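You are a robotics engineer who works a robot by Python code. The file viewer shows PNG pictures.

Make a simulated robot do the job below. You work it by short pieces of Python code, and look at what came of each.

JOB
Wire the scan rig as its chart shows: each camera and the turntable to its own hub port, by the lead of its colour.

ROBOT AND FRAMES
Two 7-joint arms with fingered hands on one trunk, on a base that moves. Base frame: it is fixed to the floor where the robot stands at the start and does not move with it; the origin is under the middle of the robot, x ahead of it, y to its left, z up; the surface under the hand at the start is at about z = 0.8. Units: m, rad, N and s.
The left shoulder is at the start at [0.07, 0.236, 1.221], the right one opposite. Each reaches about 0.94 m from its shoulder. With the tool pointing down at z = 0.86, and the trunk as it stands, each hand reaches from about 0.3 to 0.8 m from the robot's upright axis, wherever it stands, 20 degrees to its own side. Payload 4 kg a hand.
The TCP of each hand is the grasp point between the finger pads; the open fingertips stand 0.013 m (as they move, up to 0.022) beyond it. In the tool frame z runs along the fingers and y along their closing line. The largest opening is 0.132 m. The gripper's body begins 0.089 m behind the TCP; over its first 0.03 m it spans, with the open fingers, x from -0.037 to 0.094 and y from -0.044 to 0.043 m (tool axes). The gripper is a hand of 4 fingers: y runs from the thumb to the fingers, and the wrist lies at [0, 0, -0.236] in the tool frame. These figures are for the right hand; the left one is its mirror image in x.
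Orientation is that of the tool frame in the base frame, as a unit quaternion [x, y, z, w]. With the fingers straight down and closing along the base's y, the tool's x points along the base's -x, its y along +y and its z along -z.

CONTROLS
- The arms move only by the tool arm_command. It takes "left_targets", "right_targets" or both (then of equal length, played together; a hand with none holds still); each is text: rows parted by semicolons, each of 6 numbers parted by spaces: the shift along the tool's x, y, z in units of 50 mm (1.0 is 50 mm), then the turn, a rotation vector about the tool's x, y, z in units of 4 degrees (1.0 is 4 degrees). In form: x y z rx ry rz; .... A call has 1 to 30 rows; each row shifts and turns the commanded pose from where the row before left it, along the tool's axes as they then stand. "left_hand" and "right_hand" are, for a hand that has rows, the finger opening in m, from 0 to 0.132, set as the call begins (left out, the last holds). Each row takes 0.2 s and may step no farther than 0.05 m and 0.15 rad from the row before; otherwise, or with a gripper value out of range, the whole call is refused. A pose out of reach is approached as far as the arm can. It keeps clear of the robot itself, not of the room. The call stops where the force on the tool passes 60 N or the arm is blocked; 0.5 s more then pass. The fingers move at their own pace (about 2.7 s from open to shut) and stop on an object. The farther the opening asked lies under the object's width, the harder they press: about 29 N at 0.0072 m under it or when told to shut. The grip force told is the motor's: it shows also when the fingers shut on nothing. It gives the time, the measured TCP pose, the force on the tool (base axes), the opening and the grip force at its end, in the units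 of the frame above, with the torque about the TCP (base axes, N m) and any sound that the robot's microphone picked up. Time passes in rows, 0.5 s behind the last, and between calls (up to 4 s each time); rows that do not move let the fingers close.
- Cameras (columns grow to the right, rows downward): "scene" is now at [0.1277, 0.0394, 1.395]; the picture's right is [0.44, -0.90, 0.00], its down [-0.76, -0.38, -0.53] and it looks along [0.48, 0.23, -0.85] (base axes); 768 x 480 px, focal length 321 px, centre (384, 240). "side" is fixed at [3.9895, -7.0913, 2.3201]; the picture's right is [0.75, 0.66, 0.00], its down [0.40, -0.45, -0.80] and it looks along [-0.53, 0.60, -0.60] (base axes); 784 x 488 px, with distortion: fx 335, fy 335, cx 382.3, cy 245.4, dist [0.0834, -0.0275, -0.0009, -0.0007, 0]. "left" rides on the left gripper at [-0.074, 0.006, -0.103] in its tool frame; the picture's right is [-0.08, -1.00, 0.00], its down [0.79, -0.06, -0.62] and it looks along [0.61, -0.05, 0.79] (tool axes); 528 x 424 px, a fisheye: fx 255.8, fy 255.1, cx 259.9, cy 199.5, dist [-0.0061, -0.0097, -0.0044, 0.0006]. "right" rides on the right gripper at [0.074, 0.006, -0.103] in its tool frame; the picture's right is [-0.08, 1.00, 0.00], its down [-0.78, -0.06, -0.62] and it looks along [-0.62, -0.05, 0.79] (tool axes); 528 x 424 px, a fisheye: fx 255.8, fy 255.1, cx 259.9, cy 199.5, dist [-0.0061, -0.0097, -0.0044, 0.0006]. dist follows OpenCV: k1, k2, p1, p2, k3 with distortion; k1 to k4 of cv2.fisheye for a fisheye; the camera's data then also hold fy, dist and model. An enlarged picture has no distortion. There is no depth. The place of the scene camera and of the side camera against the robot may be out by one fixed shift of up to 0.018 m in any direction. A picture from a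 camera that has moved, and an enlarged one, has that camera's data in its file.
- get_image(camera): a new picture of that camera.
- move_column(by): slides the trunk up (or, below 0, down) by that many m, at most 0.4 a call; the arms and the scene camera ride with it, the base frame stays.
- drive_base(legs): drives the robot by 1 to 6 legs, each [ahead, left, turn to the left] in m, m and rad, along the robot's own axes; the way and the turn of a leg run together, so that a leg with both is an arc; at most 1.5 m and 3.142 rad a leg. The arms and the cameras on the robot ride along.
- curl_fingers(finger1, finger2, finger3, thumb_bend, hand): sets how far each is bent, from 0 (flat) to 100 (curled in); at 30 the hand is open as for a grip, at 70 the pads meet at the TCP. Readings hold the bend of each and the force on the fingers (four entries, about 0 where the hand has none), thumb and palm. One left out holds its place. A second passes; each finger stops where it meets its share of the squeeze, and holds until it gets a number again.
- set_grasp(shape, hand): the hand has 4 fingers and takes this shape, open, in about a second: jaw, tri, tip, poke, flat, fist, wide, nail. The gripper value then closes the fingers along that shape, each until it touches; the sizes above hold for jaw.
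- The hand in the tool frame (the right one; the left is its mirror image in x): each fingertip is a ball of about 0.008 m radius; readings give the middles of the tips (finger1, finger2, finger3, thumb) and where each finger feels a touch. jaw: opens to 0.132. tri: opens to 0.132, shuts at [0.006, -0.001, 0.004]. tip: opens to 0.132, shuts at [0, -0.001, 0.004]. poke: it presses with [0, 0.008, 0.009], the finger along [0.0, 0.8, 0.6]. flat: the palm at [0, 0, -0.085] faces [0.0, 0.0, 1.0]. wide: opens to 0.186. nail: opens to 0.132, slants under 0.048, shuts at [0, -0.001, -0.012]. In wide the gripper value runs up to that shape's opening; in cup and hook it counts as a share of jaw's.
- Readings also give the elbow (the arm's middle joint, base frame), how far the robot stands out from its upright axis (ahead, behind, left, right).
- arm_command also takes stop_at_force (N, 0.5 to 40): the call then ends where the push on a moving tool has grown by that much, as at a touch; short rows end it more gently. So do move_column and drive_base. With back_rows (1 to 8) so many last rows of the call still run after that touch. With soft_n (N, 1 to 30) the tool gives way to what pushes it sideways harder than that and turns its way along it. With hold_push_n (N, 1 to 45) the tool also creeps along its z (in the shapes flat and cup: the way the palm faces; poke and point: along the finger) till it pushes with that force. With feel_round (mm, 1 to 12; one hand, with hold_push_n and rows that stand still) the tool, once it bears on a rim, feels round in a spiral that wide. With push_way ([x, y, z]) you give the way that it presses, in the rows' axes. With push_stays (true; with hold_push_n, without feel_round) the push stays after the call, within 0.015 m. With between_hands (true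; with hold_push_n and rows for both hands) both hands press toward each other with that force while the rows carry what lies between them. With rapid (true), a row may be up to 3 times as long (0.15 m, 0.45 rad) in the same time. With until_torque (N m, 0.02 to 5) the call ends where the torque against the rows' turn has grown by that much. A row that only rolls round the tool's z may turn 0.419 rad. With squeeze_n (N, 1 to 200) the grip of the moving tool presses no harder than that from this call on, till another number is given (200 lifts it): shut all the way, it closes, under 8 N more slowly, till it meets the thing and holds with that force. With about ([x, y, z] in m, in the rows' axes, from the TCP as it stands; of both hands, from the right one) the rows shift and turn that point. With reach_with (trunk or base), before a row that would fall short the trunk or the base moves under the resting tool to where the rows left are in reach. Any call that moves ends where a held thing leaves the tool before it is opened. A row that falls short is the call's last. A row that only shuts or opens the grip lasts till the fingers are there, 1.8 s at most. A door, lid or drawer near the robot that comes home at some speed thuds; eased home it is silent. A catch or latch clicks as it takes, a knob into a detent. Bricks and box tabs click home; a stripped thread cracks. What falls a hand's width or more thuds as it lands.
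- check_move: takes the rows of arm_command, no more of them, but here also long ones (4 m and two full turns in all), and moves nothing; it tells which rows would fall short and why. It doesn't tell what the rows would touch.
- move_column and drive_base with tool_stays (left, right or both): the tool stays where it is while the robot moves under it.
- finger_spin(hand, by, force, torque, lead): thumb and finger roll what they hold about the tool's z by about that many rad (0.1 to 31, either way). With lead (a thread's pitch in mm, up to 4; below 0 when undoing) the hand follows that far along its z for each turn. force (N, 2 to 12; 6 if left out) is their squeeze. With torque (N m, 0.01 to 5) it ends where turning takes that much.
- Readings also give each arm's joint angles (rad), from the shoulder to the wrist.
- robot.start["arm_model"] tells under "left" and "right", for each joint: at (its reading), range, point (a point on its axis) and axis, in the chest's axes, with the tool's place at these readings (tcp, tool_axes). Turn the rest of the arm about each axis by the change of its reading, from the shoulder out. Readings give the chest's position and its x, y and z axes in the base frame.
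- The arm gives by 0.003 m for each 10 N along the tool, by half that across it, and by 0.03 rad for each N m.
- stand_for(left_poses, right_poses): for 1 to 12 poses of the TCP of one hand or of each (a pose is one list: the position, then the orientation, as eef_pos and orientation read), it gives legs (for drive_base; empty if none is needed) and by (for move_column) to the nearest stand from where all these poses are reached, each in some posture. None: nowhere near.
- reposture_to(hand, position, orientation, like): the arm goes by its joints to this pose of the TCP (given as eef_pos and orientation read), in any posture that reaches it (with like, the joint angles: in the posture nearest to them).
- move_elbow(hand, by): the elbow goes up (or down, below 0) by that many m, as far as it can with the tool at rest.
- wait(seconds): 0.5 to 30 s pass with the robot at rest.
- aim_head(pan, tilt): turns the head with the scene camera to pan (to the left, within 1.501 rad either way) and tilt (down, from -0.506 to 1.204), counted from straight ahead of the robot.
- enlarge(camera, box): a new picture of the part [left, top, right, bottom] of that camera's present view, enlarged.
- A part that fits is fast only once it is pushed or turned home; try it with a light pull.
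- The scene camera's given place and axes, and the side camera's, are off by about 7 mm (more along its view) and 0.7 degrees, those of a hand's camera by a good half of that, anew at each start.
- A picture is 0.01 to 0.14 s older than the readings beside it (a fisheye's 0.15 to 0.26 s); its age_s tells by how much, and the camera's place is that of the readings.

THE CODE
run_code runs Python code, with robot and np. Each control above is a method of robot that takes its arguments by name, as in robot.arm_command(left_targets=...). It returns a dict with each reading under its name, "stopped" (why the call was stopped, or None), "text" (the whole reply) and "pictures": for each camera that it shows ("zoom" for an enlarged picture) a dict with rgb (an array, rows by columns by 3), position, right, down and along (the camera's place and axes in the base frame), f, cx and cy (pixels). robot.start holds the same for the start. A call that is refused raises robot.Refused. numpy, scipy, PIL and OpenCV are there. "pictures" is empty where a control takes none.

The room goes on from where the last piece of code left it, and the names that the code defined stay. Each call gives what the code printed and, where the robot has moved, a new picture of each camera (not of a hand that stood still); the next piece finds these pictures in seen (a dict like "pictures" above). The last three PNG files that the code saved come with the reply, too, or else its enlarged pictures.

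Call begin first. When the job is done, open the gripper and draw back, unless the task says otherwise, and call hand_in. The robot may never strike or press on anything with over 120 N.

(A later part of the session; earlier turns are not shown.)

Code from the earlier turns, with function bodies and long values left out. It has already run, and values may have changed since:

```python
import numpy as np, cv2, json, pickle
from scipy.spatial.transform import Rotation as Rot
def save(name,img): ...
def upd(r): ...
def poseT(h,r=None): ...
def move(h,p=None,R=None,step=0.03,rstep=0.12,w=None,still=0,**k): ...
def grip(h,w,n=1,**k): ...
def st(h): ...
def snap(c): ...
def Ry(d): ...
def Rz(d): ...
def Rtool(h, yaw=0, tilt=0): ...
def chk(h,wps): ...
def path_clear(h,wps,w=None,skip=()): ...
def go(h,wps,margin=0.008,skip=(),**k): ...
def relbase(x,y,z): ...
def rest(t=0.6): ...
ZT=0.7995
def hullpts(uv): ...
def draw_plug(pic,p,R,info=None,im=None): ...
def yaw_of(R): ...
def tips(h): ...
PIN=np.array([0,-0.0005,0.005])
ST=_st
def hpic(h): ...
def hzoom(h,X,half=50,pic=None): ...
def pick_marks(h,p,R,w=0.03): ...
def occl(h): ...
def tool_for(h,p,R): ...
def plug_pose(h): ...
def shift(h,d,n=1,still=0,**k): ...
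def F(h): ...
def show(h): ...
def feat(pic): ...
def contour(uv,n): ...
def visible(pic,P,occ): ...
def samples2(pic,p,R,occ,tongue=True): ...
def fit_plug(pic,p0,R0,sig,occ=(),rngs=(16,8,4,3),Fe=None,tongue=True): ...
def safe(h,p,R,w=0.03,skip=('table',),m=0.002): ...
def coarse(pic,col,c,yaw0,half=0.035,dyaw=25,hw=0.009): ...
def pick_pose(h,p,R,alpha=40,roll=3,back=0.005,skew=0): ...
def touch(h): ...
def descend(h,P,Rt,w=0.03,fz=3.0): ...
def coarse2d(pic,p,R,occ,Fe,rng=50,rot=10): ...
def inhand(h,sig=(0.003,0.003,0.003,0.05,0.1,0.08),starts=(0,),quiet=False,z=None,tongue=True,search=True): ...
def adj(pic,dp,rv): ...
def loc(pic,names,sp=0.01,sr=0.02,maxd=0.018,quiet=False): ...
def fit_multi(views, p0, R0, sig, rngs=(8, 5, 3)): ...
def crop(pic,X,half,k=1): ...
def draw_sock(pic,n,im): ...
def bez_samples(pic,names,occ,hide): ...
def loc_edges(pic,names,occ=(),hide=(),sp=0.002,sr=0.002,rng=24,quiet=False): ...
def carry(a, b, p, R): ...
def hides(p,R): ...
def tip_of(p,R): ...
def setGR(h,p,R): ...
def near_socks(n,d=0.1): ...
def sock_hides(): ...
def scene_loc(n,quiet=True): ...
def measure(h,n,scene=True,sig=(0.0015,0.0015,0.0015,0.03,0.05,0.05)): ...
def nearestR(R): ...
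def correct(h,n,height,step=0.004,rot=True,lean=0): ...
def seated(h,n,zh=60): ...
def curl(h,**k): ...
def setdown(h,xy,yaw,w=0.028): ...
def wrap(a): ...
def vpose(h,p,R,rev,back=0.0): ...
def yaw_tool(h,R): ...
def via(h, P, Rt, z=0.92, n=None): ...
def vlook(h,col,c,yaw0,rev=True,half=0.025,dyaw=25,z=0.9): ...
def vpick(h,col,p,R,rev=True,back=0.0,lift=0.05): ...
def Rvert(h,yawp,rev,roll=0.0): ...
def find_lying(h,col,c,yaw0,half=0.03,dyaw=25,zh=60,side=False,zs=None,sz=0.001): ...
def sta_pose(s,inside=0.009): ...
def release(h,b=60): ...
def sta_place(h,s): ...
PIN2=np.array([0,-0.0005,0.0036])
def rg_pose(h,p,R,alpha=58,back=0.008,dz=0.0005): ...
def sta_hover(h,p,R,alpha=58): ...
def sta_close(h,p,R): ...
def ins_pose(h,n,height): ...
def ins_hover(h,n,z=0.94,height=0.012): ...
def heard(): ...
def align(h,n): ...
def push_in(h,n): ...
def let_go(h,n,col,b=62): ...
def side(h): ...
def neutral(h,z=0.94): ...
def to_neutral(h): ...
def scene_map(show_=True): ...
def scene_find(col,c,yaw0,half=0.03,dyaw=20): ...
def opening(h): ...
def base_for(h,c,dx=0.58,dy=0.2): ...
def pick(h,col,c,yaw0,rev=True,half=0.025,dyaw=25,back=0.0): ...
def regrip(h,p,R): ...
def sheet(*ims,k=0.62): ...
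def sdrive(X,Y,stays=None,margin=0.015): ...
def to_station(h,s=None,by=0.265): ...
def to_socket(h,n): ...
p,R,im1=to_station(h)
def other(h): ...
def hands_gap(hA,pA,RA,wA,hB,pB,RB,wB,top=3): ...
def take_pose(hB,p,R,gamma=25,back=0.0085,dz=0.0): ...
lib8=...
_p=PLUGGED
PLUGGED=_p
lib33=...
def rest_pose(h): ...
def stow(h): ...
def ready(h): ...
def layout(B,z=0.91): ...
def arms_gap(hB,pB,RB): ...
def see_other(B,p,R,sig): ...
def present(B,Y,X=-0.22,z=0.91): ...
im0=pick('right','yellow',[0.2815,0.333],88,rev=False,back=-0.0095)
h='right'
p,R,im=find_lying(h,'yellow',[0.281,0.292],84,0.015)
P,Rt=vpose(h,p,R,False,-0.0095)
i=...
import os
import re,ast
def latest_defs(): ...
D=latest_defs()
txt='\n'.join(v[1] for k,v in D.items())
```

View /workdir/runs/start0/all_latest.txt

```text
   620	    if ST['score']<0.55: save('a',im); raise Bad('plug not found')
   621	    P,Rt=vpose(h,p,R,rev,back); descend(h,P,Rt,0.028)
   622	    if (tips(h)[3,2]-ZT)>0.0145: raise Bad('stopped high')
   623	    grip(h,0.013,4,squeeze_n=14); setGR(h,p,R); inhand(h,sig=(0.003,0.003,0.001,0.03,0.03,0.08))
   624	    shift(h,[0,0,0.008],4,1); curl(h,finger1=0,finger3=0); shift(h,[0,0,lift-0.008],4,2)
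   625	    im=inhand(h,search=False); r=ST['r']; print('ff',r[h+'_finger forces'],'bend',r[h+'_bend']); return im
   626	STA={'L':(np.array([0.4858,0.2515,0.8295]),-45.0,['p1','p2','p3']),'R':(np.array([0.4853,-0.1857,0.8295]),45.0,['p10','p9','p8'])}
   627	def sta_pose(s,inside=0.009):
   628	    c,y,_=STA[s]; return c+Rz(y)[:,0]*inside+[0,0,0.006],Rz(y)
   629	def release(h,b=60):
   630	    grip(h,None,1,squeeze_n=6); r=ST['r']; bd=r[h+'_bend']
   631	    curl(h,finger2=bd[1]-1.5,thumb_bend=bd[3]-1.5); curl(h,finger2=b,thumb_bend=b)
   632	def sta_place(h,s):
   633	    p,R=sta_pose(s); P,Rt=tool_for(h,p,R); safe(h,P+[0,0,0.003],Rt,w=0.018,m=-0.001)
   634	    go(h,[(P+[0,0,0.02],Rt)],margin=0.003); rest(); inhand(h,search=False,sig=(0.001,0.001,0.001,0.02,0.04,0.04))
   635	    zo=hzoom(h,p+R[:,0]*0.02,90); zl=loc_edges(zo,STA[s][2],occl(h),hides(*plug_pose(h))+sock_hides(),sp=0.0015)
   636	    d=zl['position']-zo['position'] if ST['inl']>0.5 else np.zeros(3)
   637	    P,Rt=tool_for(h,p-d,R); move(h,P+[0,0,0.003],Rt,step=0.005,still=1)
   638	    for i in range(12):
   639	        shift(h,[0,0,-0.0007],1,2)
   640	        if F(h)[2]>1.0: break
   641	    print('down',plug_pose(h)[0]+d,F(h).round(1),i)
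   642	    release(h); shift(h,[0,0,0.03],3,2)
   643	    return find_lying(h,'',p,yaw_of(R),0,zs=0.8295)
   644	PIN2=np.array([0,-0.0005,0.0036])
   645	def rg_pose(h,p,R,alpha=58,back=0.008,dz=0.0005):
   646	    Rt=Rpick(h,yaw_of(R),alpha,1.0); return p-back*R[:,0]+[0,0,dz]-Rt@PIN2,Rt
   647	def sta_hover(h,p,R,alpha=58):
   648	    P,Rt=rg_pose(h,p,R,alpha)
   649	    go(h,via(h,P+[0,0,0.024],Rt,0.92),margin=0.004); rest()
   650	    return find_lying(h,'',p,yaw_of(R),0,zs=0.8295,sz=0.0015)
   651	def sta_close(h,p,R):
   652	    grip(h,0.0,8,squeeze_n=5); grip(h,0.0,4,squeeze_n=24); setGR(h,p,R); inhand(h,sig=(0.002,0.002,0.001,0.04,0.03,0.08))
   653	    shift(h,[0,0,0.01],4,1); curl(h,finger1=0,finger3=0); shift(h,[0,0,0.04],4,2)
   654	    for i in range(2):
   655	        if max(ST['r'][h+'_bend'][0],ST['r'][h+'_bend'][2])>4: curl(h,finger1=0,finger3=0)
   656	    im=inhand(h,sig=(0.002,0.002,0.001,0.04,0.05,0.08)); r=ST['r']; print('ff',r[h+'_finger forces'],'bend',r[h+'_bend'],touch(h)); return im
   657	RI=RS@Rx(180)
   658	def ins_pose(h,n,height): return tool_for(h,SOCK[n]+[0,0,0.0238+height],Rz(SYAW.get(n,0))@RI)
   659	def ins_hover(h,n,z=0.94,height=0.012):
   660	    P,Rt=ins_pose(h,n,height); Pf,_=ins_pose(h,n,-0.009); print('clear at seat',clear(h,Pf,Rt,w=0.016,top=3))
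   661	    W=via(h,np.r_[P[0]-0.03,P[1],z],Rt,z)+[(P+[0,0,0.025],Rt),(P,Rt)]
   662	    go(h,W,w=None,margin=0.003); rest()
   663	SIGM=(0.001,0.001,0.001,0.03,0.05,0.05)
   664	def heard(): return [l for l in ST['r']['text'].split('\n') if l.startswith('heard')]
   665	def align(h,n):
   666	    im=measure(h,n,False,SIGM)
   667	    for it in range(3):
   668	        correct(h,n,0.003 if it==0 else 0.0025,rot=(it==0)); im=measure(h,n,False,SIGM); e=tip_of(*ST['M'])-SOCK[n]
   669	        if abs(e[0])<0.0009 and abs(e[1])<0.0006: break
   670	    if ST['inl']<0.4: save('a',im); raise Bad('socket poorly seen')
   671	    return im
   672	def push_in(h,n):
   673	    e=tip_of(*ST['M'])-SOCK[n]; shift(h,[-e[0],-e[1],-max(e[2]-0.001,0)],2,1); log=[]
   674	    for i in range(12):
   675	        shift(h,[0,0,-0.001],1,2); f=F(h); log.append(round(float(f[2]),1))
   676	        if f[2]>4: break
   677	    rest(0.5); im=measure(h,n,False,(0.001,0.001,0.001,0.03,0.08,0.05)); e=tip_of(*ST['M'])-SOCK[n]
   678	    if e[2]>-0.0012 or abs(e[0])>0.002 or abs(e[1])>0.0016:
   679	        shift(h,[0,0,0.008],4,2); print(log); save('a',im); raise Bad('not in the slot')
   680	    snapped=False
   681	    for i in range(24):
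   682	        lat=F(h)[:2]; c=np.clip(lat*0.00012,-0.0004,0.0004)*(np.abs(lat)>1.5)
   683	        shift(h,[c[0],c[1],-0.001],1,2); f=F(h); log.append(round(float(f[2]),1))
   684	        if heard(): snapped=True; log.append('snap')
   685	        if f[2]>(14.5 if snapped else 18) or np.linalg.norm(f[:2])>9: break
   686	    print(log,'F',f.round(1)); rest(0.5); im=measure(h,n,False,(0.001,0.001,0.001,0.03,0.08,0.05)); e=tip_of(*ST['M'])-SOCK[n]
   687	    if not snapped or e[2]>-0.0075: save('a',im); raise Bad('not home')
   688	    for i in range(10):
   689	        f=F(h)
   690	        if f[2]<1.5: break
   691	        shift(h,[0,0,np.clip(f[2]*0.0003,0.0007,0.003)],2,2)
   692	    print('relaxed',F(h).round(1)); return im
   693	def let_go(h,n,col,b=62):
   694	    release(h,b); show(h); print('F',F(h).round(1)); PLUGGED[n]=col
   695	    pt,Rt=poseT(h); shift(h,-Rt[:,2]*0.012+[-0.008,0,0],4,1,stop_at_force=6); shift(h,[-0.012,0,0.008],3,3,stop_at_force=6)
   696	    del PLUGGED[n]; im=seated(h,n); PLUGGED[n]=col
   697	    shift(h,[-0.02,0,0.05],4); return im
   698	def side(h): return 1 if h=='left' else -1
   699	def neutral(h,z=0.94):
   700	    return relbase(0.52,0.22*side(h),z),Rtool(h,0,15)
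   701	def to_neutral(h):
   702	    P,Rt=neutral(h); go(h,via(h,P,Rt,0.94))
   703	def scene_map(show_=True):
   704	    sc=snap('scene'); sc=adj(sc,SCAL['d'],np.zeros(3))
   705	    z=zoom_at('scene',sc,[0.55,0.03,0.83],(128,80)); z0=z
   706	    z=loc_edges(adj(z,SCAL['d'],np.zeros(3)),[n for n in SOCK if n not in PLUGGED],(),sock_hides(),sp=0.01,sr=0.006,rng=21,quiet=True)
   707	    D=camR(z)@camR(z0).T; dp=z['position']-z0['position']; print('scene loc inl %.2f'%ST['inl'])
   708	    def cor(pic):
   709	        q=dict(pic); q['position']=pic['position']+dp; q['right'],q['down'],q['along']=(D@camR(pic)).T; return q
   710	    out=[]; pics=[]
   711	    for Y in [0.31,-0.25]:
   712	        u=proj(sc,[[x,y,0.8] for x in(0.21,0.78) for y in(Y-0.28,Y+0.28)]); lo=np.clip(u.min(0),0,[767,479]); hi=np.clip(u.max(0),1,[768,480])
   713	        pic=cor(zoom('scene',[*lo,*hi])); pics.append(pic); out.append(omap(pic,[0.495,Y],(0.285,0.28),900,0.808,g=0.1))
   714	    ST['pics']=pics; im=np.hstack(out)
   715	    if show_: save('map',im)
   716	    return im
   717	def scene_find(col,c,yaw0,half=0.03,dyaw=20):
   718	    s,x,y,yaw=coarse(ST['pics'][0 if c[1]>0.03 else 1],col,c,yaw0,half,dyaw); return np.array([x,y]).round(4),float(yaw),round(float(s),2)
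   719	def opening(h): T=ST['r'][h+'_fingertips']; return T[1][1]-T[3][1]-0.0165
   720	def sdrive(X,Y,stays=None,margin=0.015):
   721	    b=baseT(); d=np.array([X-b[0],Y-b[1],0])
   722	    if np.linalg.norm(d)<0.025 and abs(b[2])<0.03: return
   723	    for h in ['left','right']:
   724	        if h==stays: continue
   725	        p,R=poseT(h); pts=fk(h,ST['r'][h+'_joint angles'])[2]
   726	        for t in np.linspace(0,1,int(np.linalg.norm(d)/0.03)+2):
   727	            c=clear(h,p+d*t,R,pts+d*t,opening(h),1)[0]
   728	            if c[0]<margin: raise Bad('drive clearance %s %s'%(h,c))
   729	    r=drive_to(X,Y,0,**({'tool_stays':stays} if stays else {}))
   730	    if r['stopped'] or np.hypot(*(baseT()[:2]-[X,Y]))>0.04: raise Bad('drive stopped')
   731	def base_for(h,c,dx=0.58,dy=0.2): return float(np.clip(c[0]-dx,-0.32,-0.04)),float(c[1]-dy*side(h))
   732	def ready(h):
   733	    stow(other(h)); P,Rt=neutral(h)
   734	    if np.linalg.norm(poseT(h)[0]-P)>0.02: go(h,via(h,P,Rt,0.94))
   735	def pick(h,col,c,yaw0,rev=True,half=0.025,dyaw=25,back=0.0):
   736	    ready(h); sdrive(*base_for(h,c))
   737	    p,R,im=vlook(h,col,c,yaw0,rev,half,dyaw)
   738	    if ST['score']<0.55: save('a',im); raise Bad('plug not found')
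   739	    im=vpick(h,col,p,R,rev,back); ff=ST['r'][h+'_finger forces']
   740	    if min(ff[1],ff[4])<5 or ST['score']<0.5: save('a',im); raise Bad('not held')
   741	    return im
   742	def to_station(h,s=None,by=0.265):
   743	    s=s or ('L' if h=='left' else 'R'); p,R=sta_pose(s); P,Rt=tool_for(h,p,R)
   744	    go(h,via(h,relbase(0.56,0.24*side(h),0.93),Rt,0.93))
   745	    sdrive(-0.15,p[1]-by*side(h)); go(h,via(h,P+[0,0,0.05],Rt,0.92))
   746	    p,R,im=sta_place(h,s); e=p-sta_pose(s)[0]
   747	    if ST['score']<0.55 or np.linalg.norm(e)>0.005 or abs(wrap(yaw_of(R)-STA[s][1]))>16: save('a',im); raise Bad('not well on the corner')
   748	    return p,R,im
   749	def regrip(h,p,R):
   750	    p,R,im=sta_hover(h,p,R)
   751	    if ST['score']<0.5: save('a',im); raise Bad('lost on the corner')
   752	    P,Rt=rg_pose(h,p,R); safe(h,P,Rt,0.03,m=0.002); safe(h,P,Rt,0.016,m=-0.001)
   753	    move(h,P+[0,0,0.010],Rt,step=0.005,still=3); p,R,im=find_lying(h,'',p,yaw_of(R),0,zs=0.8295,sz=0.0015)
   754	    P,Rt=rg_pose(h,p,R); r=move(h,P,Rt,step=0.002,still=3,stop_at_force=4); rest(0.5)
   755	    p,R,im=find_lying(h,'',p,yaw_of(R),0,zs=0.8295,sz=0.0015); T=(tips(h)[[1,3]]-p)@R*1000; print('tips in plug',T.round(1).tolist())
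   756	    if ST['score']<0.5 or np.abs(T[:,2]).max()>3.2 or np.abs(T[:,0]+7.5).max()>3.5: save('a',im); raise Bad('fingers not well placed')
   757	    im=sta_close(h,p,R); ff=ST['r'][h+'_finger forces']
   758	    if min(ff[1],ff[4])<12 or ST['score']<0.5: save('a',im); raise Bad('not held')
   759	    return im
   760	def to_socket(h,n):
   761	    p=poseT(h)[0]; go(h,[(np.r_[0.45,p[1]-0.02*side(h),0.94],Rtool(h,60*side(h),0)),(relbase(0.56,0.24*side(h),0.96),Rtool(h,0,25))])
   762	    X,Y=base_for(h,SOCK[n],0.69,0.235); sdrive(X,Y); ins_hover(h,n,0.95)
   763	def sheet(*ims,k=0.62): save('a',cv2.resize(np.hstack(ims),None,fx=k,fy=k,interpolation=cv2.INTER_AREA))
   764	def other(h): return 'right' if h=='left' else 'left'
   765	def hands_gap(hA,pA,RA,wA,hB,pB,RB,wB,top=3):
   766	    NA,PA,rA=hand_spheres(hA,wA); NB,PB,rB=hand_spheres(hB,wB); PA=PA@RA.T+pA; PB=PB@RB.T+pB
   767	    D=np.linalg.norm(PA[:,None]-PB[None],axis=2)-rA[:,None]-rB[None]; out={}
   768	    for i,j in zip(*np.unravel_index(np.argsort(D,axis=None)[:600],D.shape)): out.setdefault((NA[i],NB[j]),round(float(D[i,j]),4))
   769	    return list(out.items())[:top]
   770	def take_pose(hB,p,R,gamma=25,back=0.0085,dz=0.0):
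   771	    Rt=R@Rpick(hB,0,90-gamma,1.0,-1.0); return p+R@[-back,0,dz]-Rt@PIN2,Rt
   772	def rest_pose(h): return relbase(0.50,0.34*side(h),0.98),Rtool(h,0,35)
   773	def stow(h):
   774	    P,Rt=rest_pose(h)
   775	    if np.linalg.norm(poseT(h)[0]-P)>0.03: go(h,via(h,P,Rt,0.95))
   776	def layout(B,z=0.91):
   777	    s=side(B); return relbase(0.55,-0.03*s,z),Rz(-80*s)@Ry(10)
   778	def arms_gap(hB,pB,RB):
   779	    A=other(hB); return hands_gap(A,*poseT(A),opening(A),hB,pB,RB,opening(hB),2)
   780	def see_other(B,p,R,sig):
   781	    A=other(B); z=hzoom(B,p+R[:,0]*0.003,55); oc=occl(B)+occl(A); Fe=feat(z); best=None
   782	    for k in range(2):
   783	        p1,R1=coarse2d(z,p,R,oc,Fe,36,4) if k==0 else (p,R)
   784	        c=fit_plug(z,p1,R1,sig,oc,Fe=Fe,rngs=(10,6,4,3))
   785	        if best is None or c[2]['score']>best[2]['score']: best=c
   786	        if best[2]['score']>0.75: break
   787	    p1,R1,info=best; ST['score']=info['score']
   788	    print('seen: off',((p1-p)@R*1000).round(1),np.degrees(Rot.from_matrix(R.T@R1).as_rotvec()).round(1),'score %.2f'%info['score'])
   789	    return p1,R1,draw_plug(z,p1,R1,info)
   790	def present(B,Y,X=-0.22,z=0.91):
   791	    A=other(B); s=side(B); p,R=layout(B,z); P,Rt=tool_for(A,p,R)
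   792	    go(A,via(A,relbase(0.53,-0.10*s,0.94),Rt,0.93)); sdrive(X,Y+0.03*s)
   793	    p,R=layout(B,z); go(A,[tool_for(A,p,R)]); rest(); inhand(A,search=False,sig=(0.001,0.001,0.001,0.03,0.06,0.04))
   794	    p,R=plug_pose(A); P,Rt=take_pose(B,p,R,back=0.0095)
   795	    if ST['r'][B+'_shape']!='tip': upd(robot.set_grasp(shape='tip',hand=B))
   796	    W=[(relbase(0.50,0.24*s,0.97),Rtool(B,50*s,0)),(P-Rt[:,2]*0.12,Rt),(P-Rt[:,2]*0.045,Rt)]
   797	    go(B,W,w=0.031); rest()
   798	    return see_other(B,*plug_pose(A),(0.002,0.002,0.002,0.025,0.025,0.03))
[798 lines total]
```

```python
h='right'
st(h); show(h); print(tips(h)-[0,0,ZT]); print(p,yaw_of(R), PIN, PIN2)
p1,R1,im=find_lying(h,'yellow',p,yaw_of(R),0)
print(((tips(h)[[1,3]]-p1)@R1*1000).round(1))
save('a',im); save('b',snap('scene')['rgb'])
```

```text
right p [0.2801 0.3103 0.8144] z [-0.0043 -0.0046 -1.    ] y [ 0.9841 -0.1777 -0.0034] w 0.0259 gf 0.1 F [ 0.7 -0.2  6.5] q [1.211, 0.497, -1.723, 1.15, -1.15, -0.157, 2.386] elb [0.07 0.16 1.25]
right tip w 0.0259 bend [1.0, 62.0, 1.0, 62.0] ff [0.1, 3.2, 0.1, 0.0, 0.3, 0.0] tips [[0.0229, 0.1023, -0.012], [0.0, 0.021, 0.0052], [-0.0232, 0.1015, -0.0107], [0.0002, -0.0219, 0.0039]]
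[[0.3849 0.3148 0.0264]
 [0.3008 0.3066 0.0096]
 [0.376  0.2695 0.0254]
 [0.2586 0.3144 0.0111]]
[0.277  0.3011 0.8061] 79.52643630478197 [ 0.     -0.0005  0.005 ] [ 0.     -0.0005  0.0036]
yellow p [0.2771 0.3005 0.8046] yaw 79.4 inl 0.96 score 0.90
[[ 10.3 -22.1   4.6]
 [ 10.2  20.8   6. ]]
at 824 s; pictures: a.png, b.png
```

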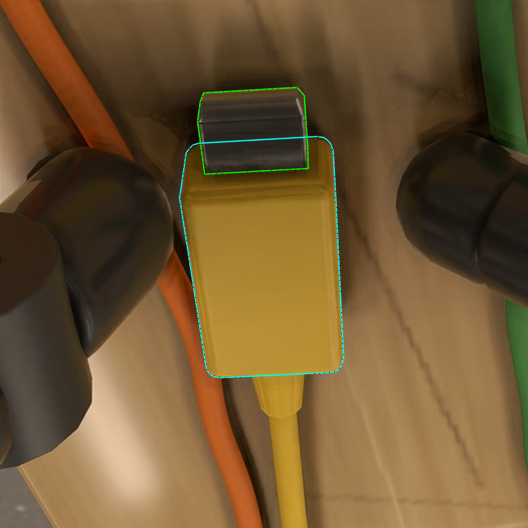

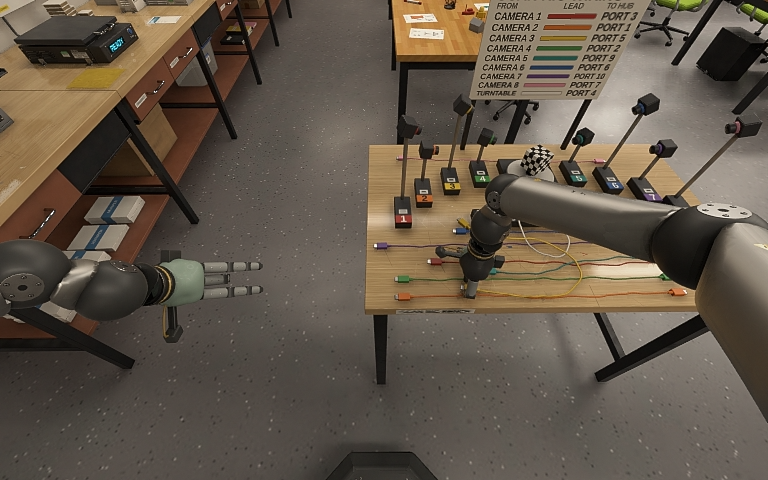

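```python
p,R=p1.copy(),R1; p[2]=ZT+0.006
grip(h,0.0,6,squeeze_n=6); show(h); print(F(h).round(1))
grip(h,0.0,4,squeeze_n=16); show(h); print(F(h).round(1),touch(h))
setGR(h,p,R); im1=inhand(h,sig=(0.003,0.003,0.001,0.03,0.03,0.08))
save('a',im1)
```

```text
Traceback (most recent call last):
  File "code94", line 2, in <module>
    grip(h,0.0,6,squeeze_n=6); show(h); print(F(h).round(1))
    ~~~~^^^^^^^^^^^^^^^^^^^^^
TypeError: 'str' object is not callable
at 824 s; pictures: none, as the robot has not moved
```

```python
def txt(rows): return '; '.join(' '.join('%.5f'%x for x in r) for r in rows)
grip(h,0.0,6,squeeze_n=6); show(h); print(F(h).round(1))
grip(h,0.0,4,squeeze_n=16); show(h); print(F(h).round(1),touch(h))
setGR(h,p,R); im1=inhand(h,sig=(0.003,0.003,0.001,0.03,0.03,0.08))
save('a',im1)
```

```text
right tip w 0.0129 bend [15.0, 67.0, 17.0, 65.0] ff [0.0, 7.0, 0.0, 0.2, 10.5, 0.0] tips [[0.0227, 0.0898, -0.0014], [-0.0002, 0.013, 0.0057], [-0.0224, 0.0876, -0.0011], [0.0002, -0.0175, 0.0036]]
[-2.3  0.2  7.4]
right tip w 0.0124 bend [26.0, 67.0, 25.0, 65.0] ff [0.0, 15.1, 0.1, 0.1, 18.4, 0.0] tips [[0.0227, 0.0778, 0.0039], [-0.0002, 0.013, 0.0057], [-0.023, 0.079, 0.0026], [-0.0006, -0.017, 0.0023]]
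[-2.8  0.4  7. ] ['right_touch: [-, [0.0004, 0.0086, 0.005], -, [0.0, -0.0117, 0.0058]]']
inhand: pinch in plug [10.5  0.8  4.9] gamma 89.4 change [-1.2  0.   0.7] [1.9 0.7 0.8] inl 0.99 score 0.90
at 827 s; pictures: scene, right, side, a.png
```

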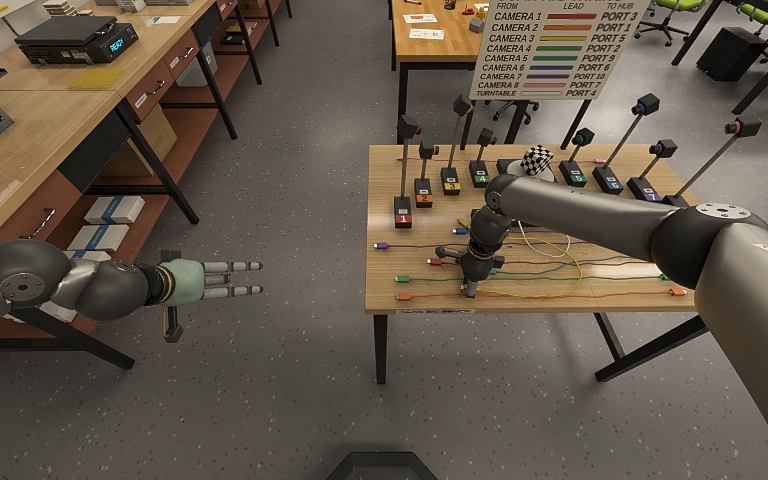

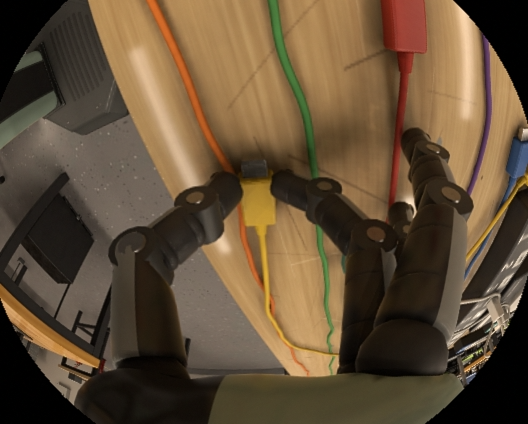

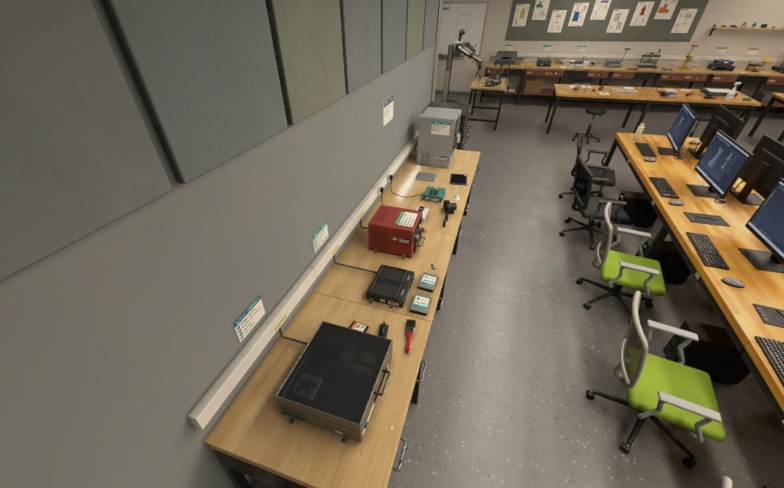

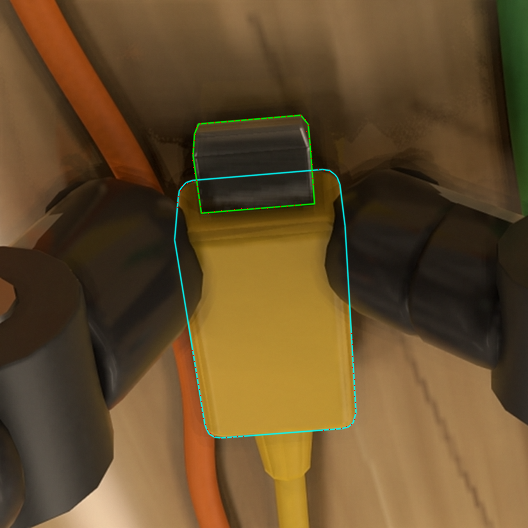

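```python
shift(h,[0,0,0.008],4,1); show(h); curl(h,finger1=0,finger3=0); shift(h,[0,0,0.042],4,2)
im=inhand(h,search=False); show(h); print(F(h).round(1),touch(h)); save('a',im)
```

```text
right tip w 0.0123 bend [26.0, 67.0, 27.0, 65.0] ff [0.1, 16.0, 0.1, 0.0, 16.0, 0.0] tips [[0.0227, 0.0778, 0.0039], [-0.0002, 0.013, 0.0057], [-0.0229, 0.0779, 0.0029], [-0.0006, -0.017, 0.0023]]
inhand: pinch in plug [11.2  0.8  6.1] gamma 89.2 change [-0.8 -0.1 -1.2] [-0.3  0.1  0. ] inl 0.97 score 0.90
right fingers w 0.1067 bend [2.0, 67.0, 2.0, 65.0] ff [0.1, 15.9, 0.0, 0.0, 16.1, 0.1] tips [[0.0232, 0.1024, -0.0116], [-0.0002, 0.013, 0.0057], [-0.0236, 0.1018, -0.0127], [-0.0006, -0.017, 0.0023]]
[0.1 0.3 0.1] ['right_touch: [-, [-0.0003, 0.008, 0.0049], -, [-0.0008, -0.01, 0.0037]]']
at 830 s; pictures: scene, right, side, a.png
```

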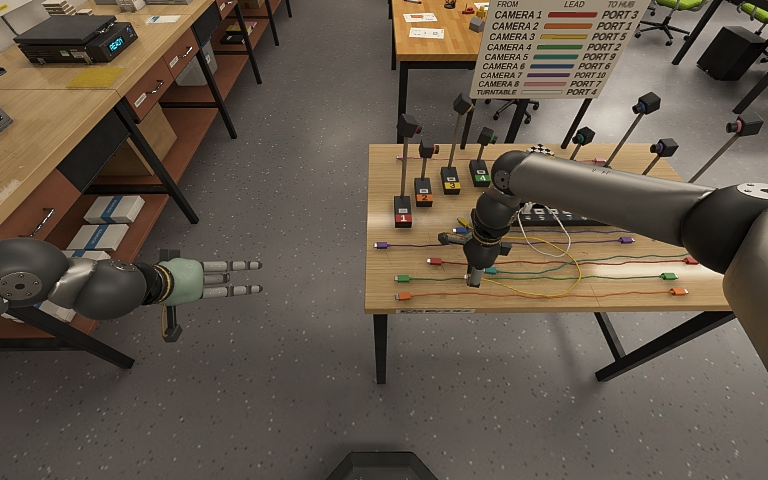

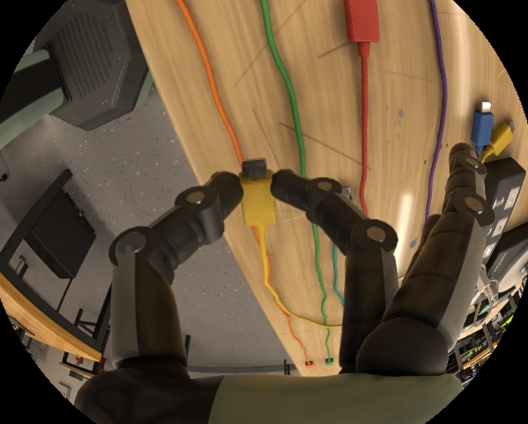

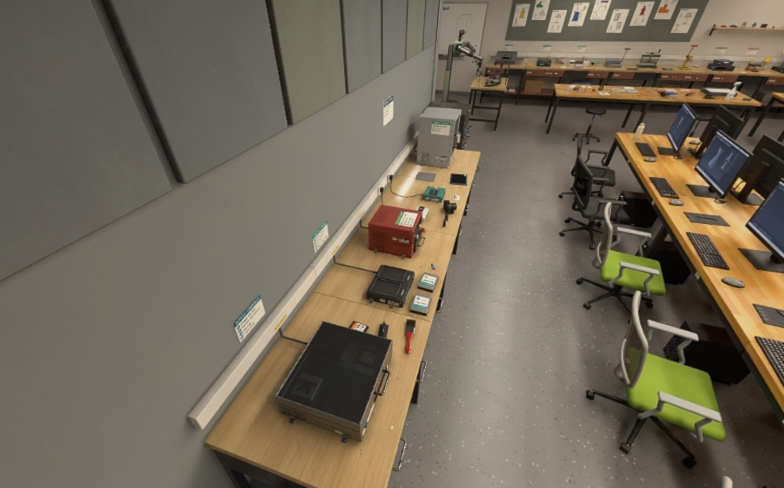

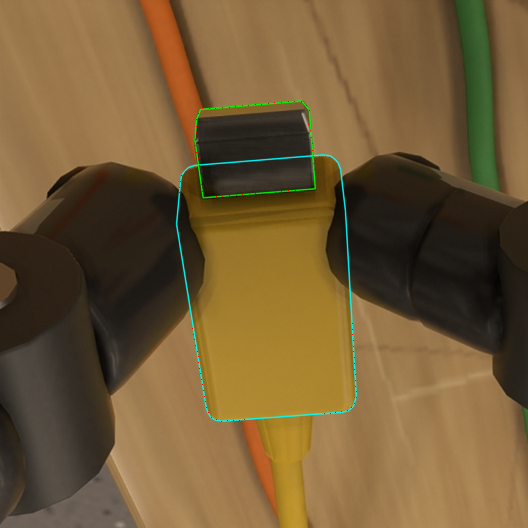

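```python
B='left';A='right';s=1
p,R=layout(B); P,Rt=tool_for(A,p,R)
W=via(A,relbase(0.53,-0.10*s,0.94),Rt,0.93); print([(w[0].round(3),round(yaw_tool(A,w[1]))) for w in W])
print(chk(A,W)['text'][:600])
go(A,W[:2]); st(A); show(A)
```

```text
[(array([0.28, 0.31, 0.93]), -100), (array([0.266, 0.35 , 0.933]), -34), (array([0.252, 0.391, 0.937]), 33), (array([0.238, 0.431, 0.94 ]), 100)]
every row is in reach
right fingertips at the last pose, as now bent (base frame): [[-0.021, 0.414, 0.951], [0.04, 0.483, 0.936], [-0.046, 0.452, 0.958], [0.065, 0.499, 0.938]]
right p [0.2647 0.3492 0.9338] z [ 0.001   0.0018 -1.    ] y [0.5581 0.8298 0.002 ] w 0.1067 gf 15.7 F [0.2 0.3 0. ] q [1.517, 0.534, -1.874, 1.503, -1.234, -0.026, 1.555] elb [0.09 0.15 1.34]
right fingers w 0.1067 bend [2.0, 67.0, 2.0, 65.0] ff [0.0, 16.0, 0.0, 0.0, 16.0, 0.0] tips [[0.0232, 0.1024, -0.0116], [-0.0002, 0.013, 0.0057], [-0.0236, 0.1018, -0.0127], [-0.0006, -0.017, 0.0023]]
at 833 s; pictures: scene, right, side
```

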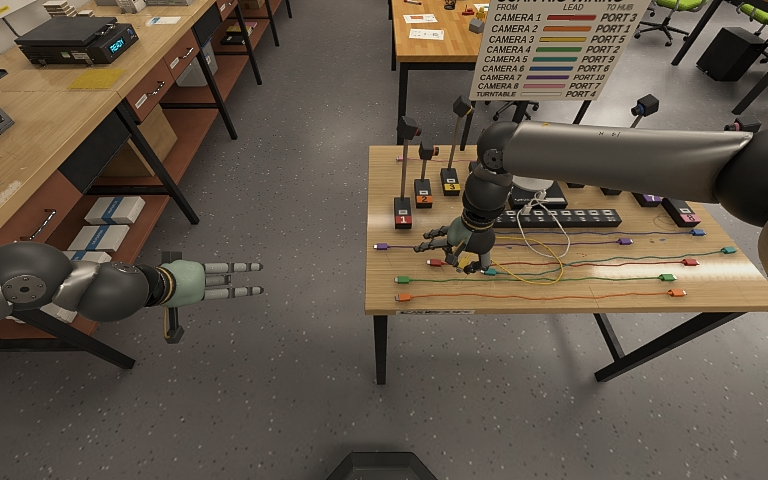

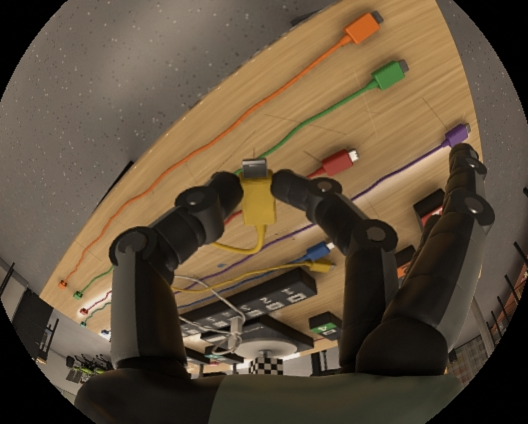

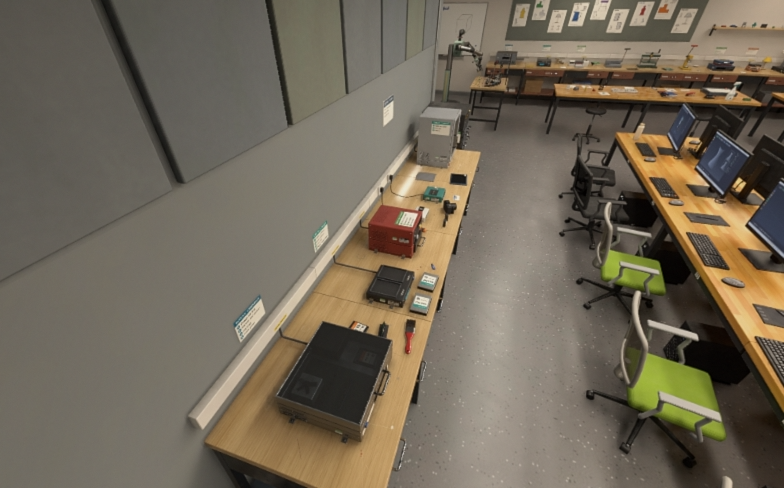

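```python
sdrive(-0.22,0.13)
p,R=layout(B); P,Rt=tool_for(A,p,R)
go(A,via(A,P,Rt,0.93)); rest(); im0=inhand(A,search=False,sig=(0.001,0.001,0.001,0.03,0.06,0.04)); st(A); st(B)
p,R=plug_pose(A); P,Rt=take_pose(B,p,R,back=0.0095)
print(hands_gap(A,*poseT(A),opening(A),B,P,Rt,0.031,4)); print(hands_gap(A,*poseT(A),opening(A),B,P,Rt,0.015,4))
W=[(relbase(0.50,0.24*s,0.97),Rtool(B,50*s,0)),(P-Rt[:,2]*0.12,Rt),(P-Rt[:,2]*0.045,Rt),(P,Rt)]
print(chk(B,W)['text'][:800]); print(path_clear(B,W,0.031)); save('a',im0)
```

```text
inhand: pinch in plug [11.   0.9  5.5] gamma 91.1 change [0.4 0.  0.2] [ 0.7 -1.9 -0.3] inl 0.85 score 0.77
right p [0.3265 0.0829 0.9159] z [-0.0503  0.1534 -0.9869] y [-0.9852 -0.1695  0.0239] w 0.1067 gf 16.3 F [ 0.5 -0.  -0. ] q [1.649, 0.241, -2.164, 1.445, -0.874, 0.239, -0.497] elb [ 0.19 -0.17  1.37]
left p [0.2756 0.4717 0.9798] z [ 0.575  -0.005  -0.8181] y [-0.0002 -1.      0.006 ] w 0.0272 gf 0.0 F [ 0.4 -0.1  0.3] q [1.389, 1.4, -1.84, 2.241, -0.679, -0.686, 0.534] elb [-0.06  0.7   1.34]
[(('thumb', 'finger'), 0.004), (('finger', 'thumb'), 0.0058), (('palm', 'cam'), 0.0222), (('thumb', 'thumb'), 0.0258)]
[(('thumb', 'finger'), 0.0026), (('finger', 'thumb'), 0.0039), (('thumb', 'thumb'), 0.0189), (('finger', 'finger'), 0.0203)]
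every row is in reach
left fingertips at the last pose, as now bent (base frame): [[0.344, 0.276, 0.94], [0.277, 0.232, 0.909], [0.331, 0.295, 0.9], [0.238, 0.209, 0.909]]
(0.0875, 'hub', 'spare', 3, np.float64(1.0))
at 842 s; pictures: scene, right, left, side, a.png
```

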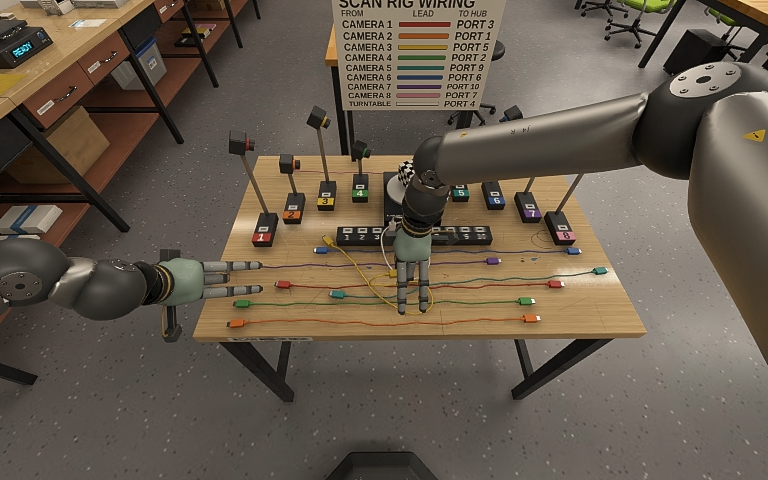

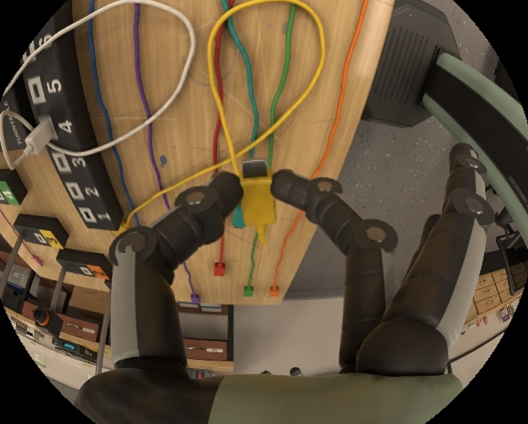

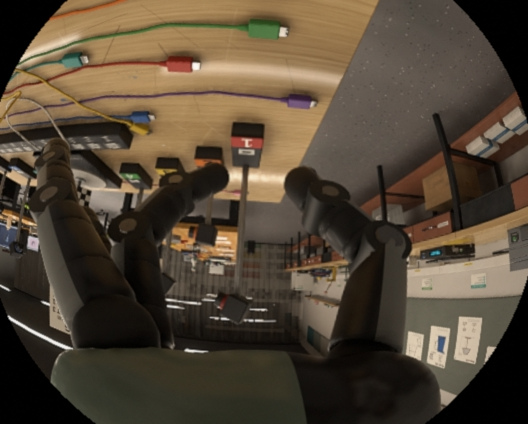

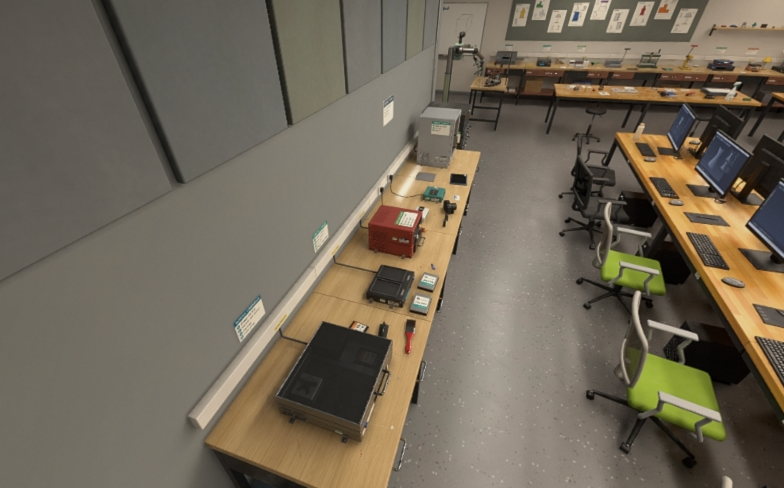

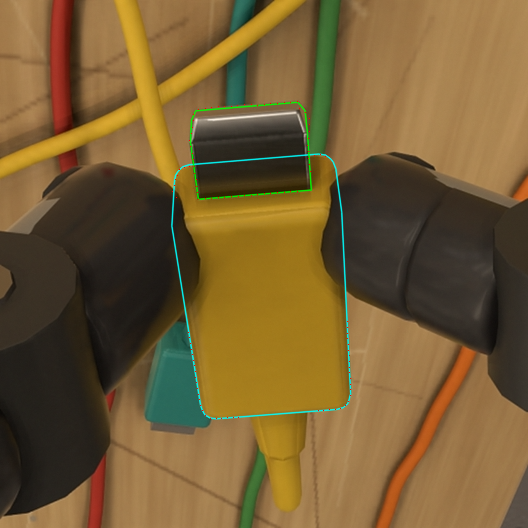

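```python
if ST['r'][B+'_shape']!='tip': upd(robot.set_grasp(shape='tip',hand=B))
go(B,W[:3],w=0.031); rest(); st(B); st(A); show(B)
p,R,im=see_other(B,*plug_pose(A),(0.002,0.002,0.002,0.025,0.025,0.03)); save('a',im)
```

```text
left p [0.317  0.1444 0.9355] z [ 0.1385 -0.8259 -0.5465] y [0.9882 0.1518 0.021 ] w 0.0305 gf 0.0 F [-0.4  0.2 -0.4] q [1.037, 0.778, -1.569, 1.639, -0.421, 0.232, 2.431] elb [0.08 0.59 1.22]
right p [0.3266 0.0825 0.9159] z [-0.0503  0.1534 -0.9869] y [-0.9852 -0.1695  0.0239] w 0.1067 gf 16.3 F [-0.2 -0.1 -0.2] q [1.655, 0.243, -2.162, 1.454, -0.878, 0.239, -0.494] elb [ 0.19 -0.16  1.37]
left tip w 0.0305 bend [1.0, 60.0, 2.0, 61.0] ff [0.0, 0.0, 0.0, 0.0, 0.0, 0.1] tips [[-0.0228, 0.1024, -0.0127], [0.0005, 0.0238, 0.0052], [0.0235, 0.101, -0.011], [-0.0003, -0.0252, 0.0035]]
seen: off [ 2.   0.2 -0.3] [-0.  -0.4  0.5] score 0.93
at 847 s; pictures: scene, left, side, a.png
```

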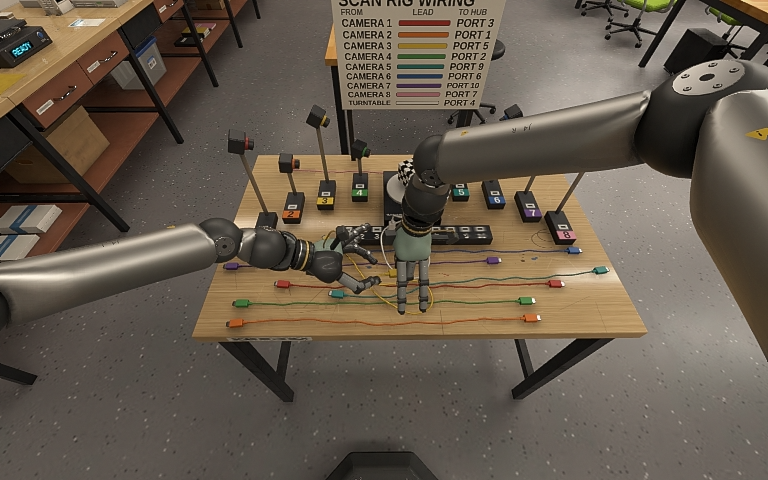

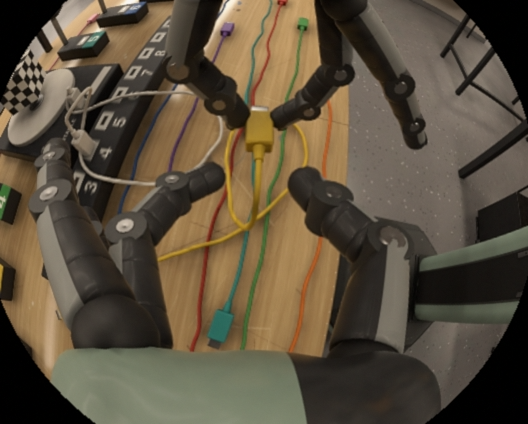

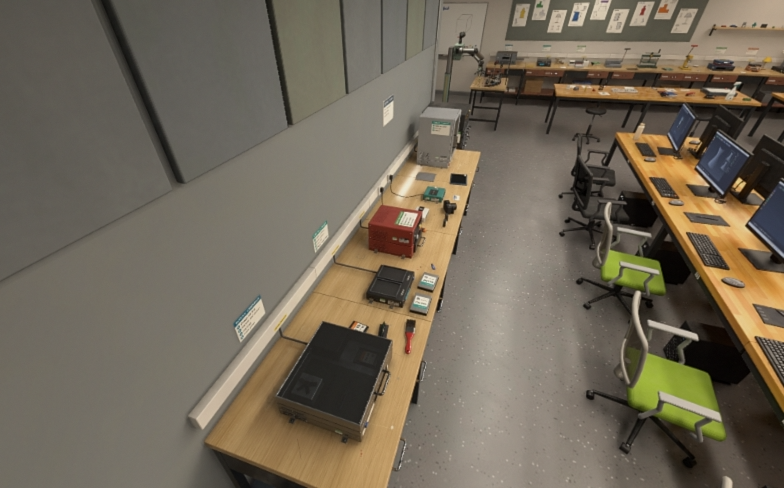

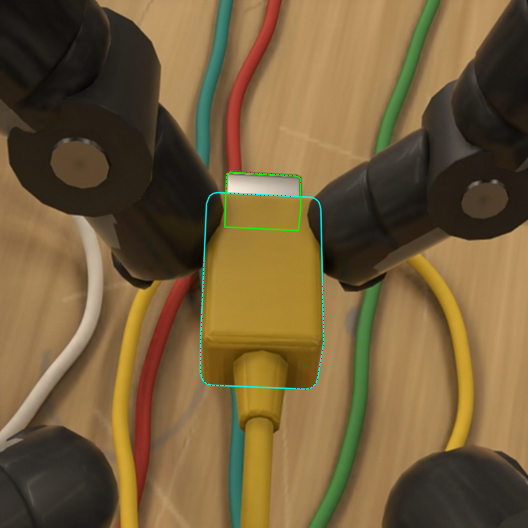

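```python
P,Rt=take_pose(B,p,R,back=0.0095)
move(B,P-Rt[:,2]*0.018,Rt,step=0.008,still=2,stop_at_force=4); rest(0.5)
p,R,im=see_other(B,p,R,(0.002,0.002,0.002,0.025,0.025,0.03))
print('vs A',((p-plug_pose(A)[0])@R*1000).round(1))
P,Rt=take_pose(B,p,R,back=0.0095)
r=move(B,P,Rt,step=0.004,still=2,stop_at_force=4); rest(0.5); print(r['stopped'])
p,R,im=see_other(B,p,R,(0.002,0.002,0.002,0.025,0.025,0.03))
print('tips in plug',((tips(B)[[1,3]]-p)@R*1000).round(1).tolist(),'by A',((tips(B)[[1,3]]-plug_pose(A)[0])@plug_pose(A)[1]*1000).round(1).tolist()); show(B); show(A); print(F(A),F(B))
im2=inhand(A,search=False,sig=(0.001,0.001,0.001,0.03,0.06,0.04)); sheet(im,im2,k=0.9)
```

```text
seen: off [ 1.3 -0.2  0.1] [-0.1 -0.2 -0.1] score 0.94
vs A [ 3.3  0.  -0.2]
None
seen: off [-1.1  0.5  0.4] [-0.1 -0.1  0.2] score 0.93
tips in plug [[-6.6, 23.4, -0.6], [-8.4, -25.6, -0.2]] by A [[-4.7, 23.9, -0.5], [-6.0, -25.1, 0.0]]
left tip w 0.0305 bend [1.0, 60.0, 2.0, 61.0] ff [0.1, 0.1, 0.0, 0.0, 0.0, 0.1] tips [[-0.0228, 0.1024, -0.0127], [0.0005, 0.0238, 0.0052], [0.0235, 0.101, -0.011], [-0.0003, -0.0252, 0.0035]]
right fingers w 0.1067 bend [2.0, 67.0, 2.0, 65.0] ff [0.0, 16.2, 0.0, 0.1, 16.1, 0.1] tips [[0.0232, 0.1024, -0.0116], [-0.0002, 0.013, 0.0057], [-0.0236, 0.1018, -0.0127], [-0.0006, -0.017, 0.0023]]
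[-0.0374  0.374  -0.12  ] [ 0.0572  0.3666 -0.01  ]
inhand: pinch in plug [11.1  0.9  5.6] gamma 91.1 change [-0.1  0.  -0.1] [-0.  0. -0.] inl 0.87 score 0.78
at 852 s; pictures: scene, left, side, a.png
```

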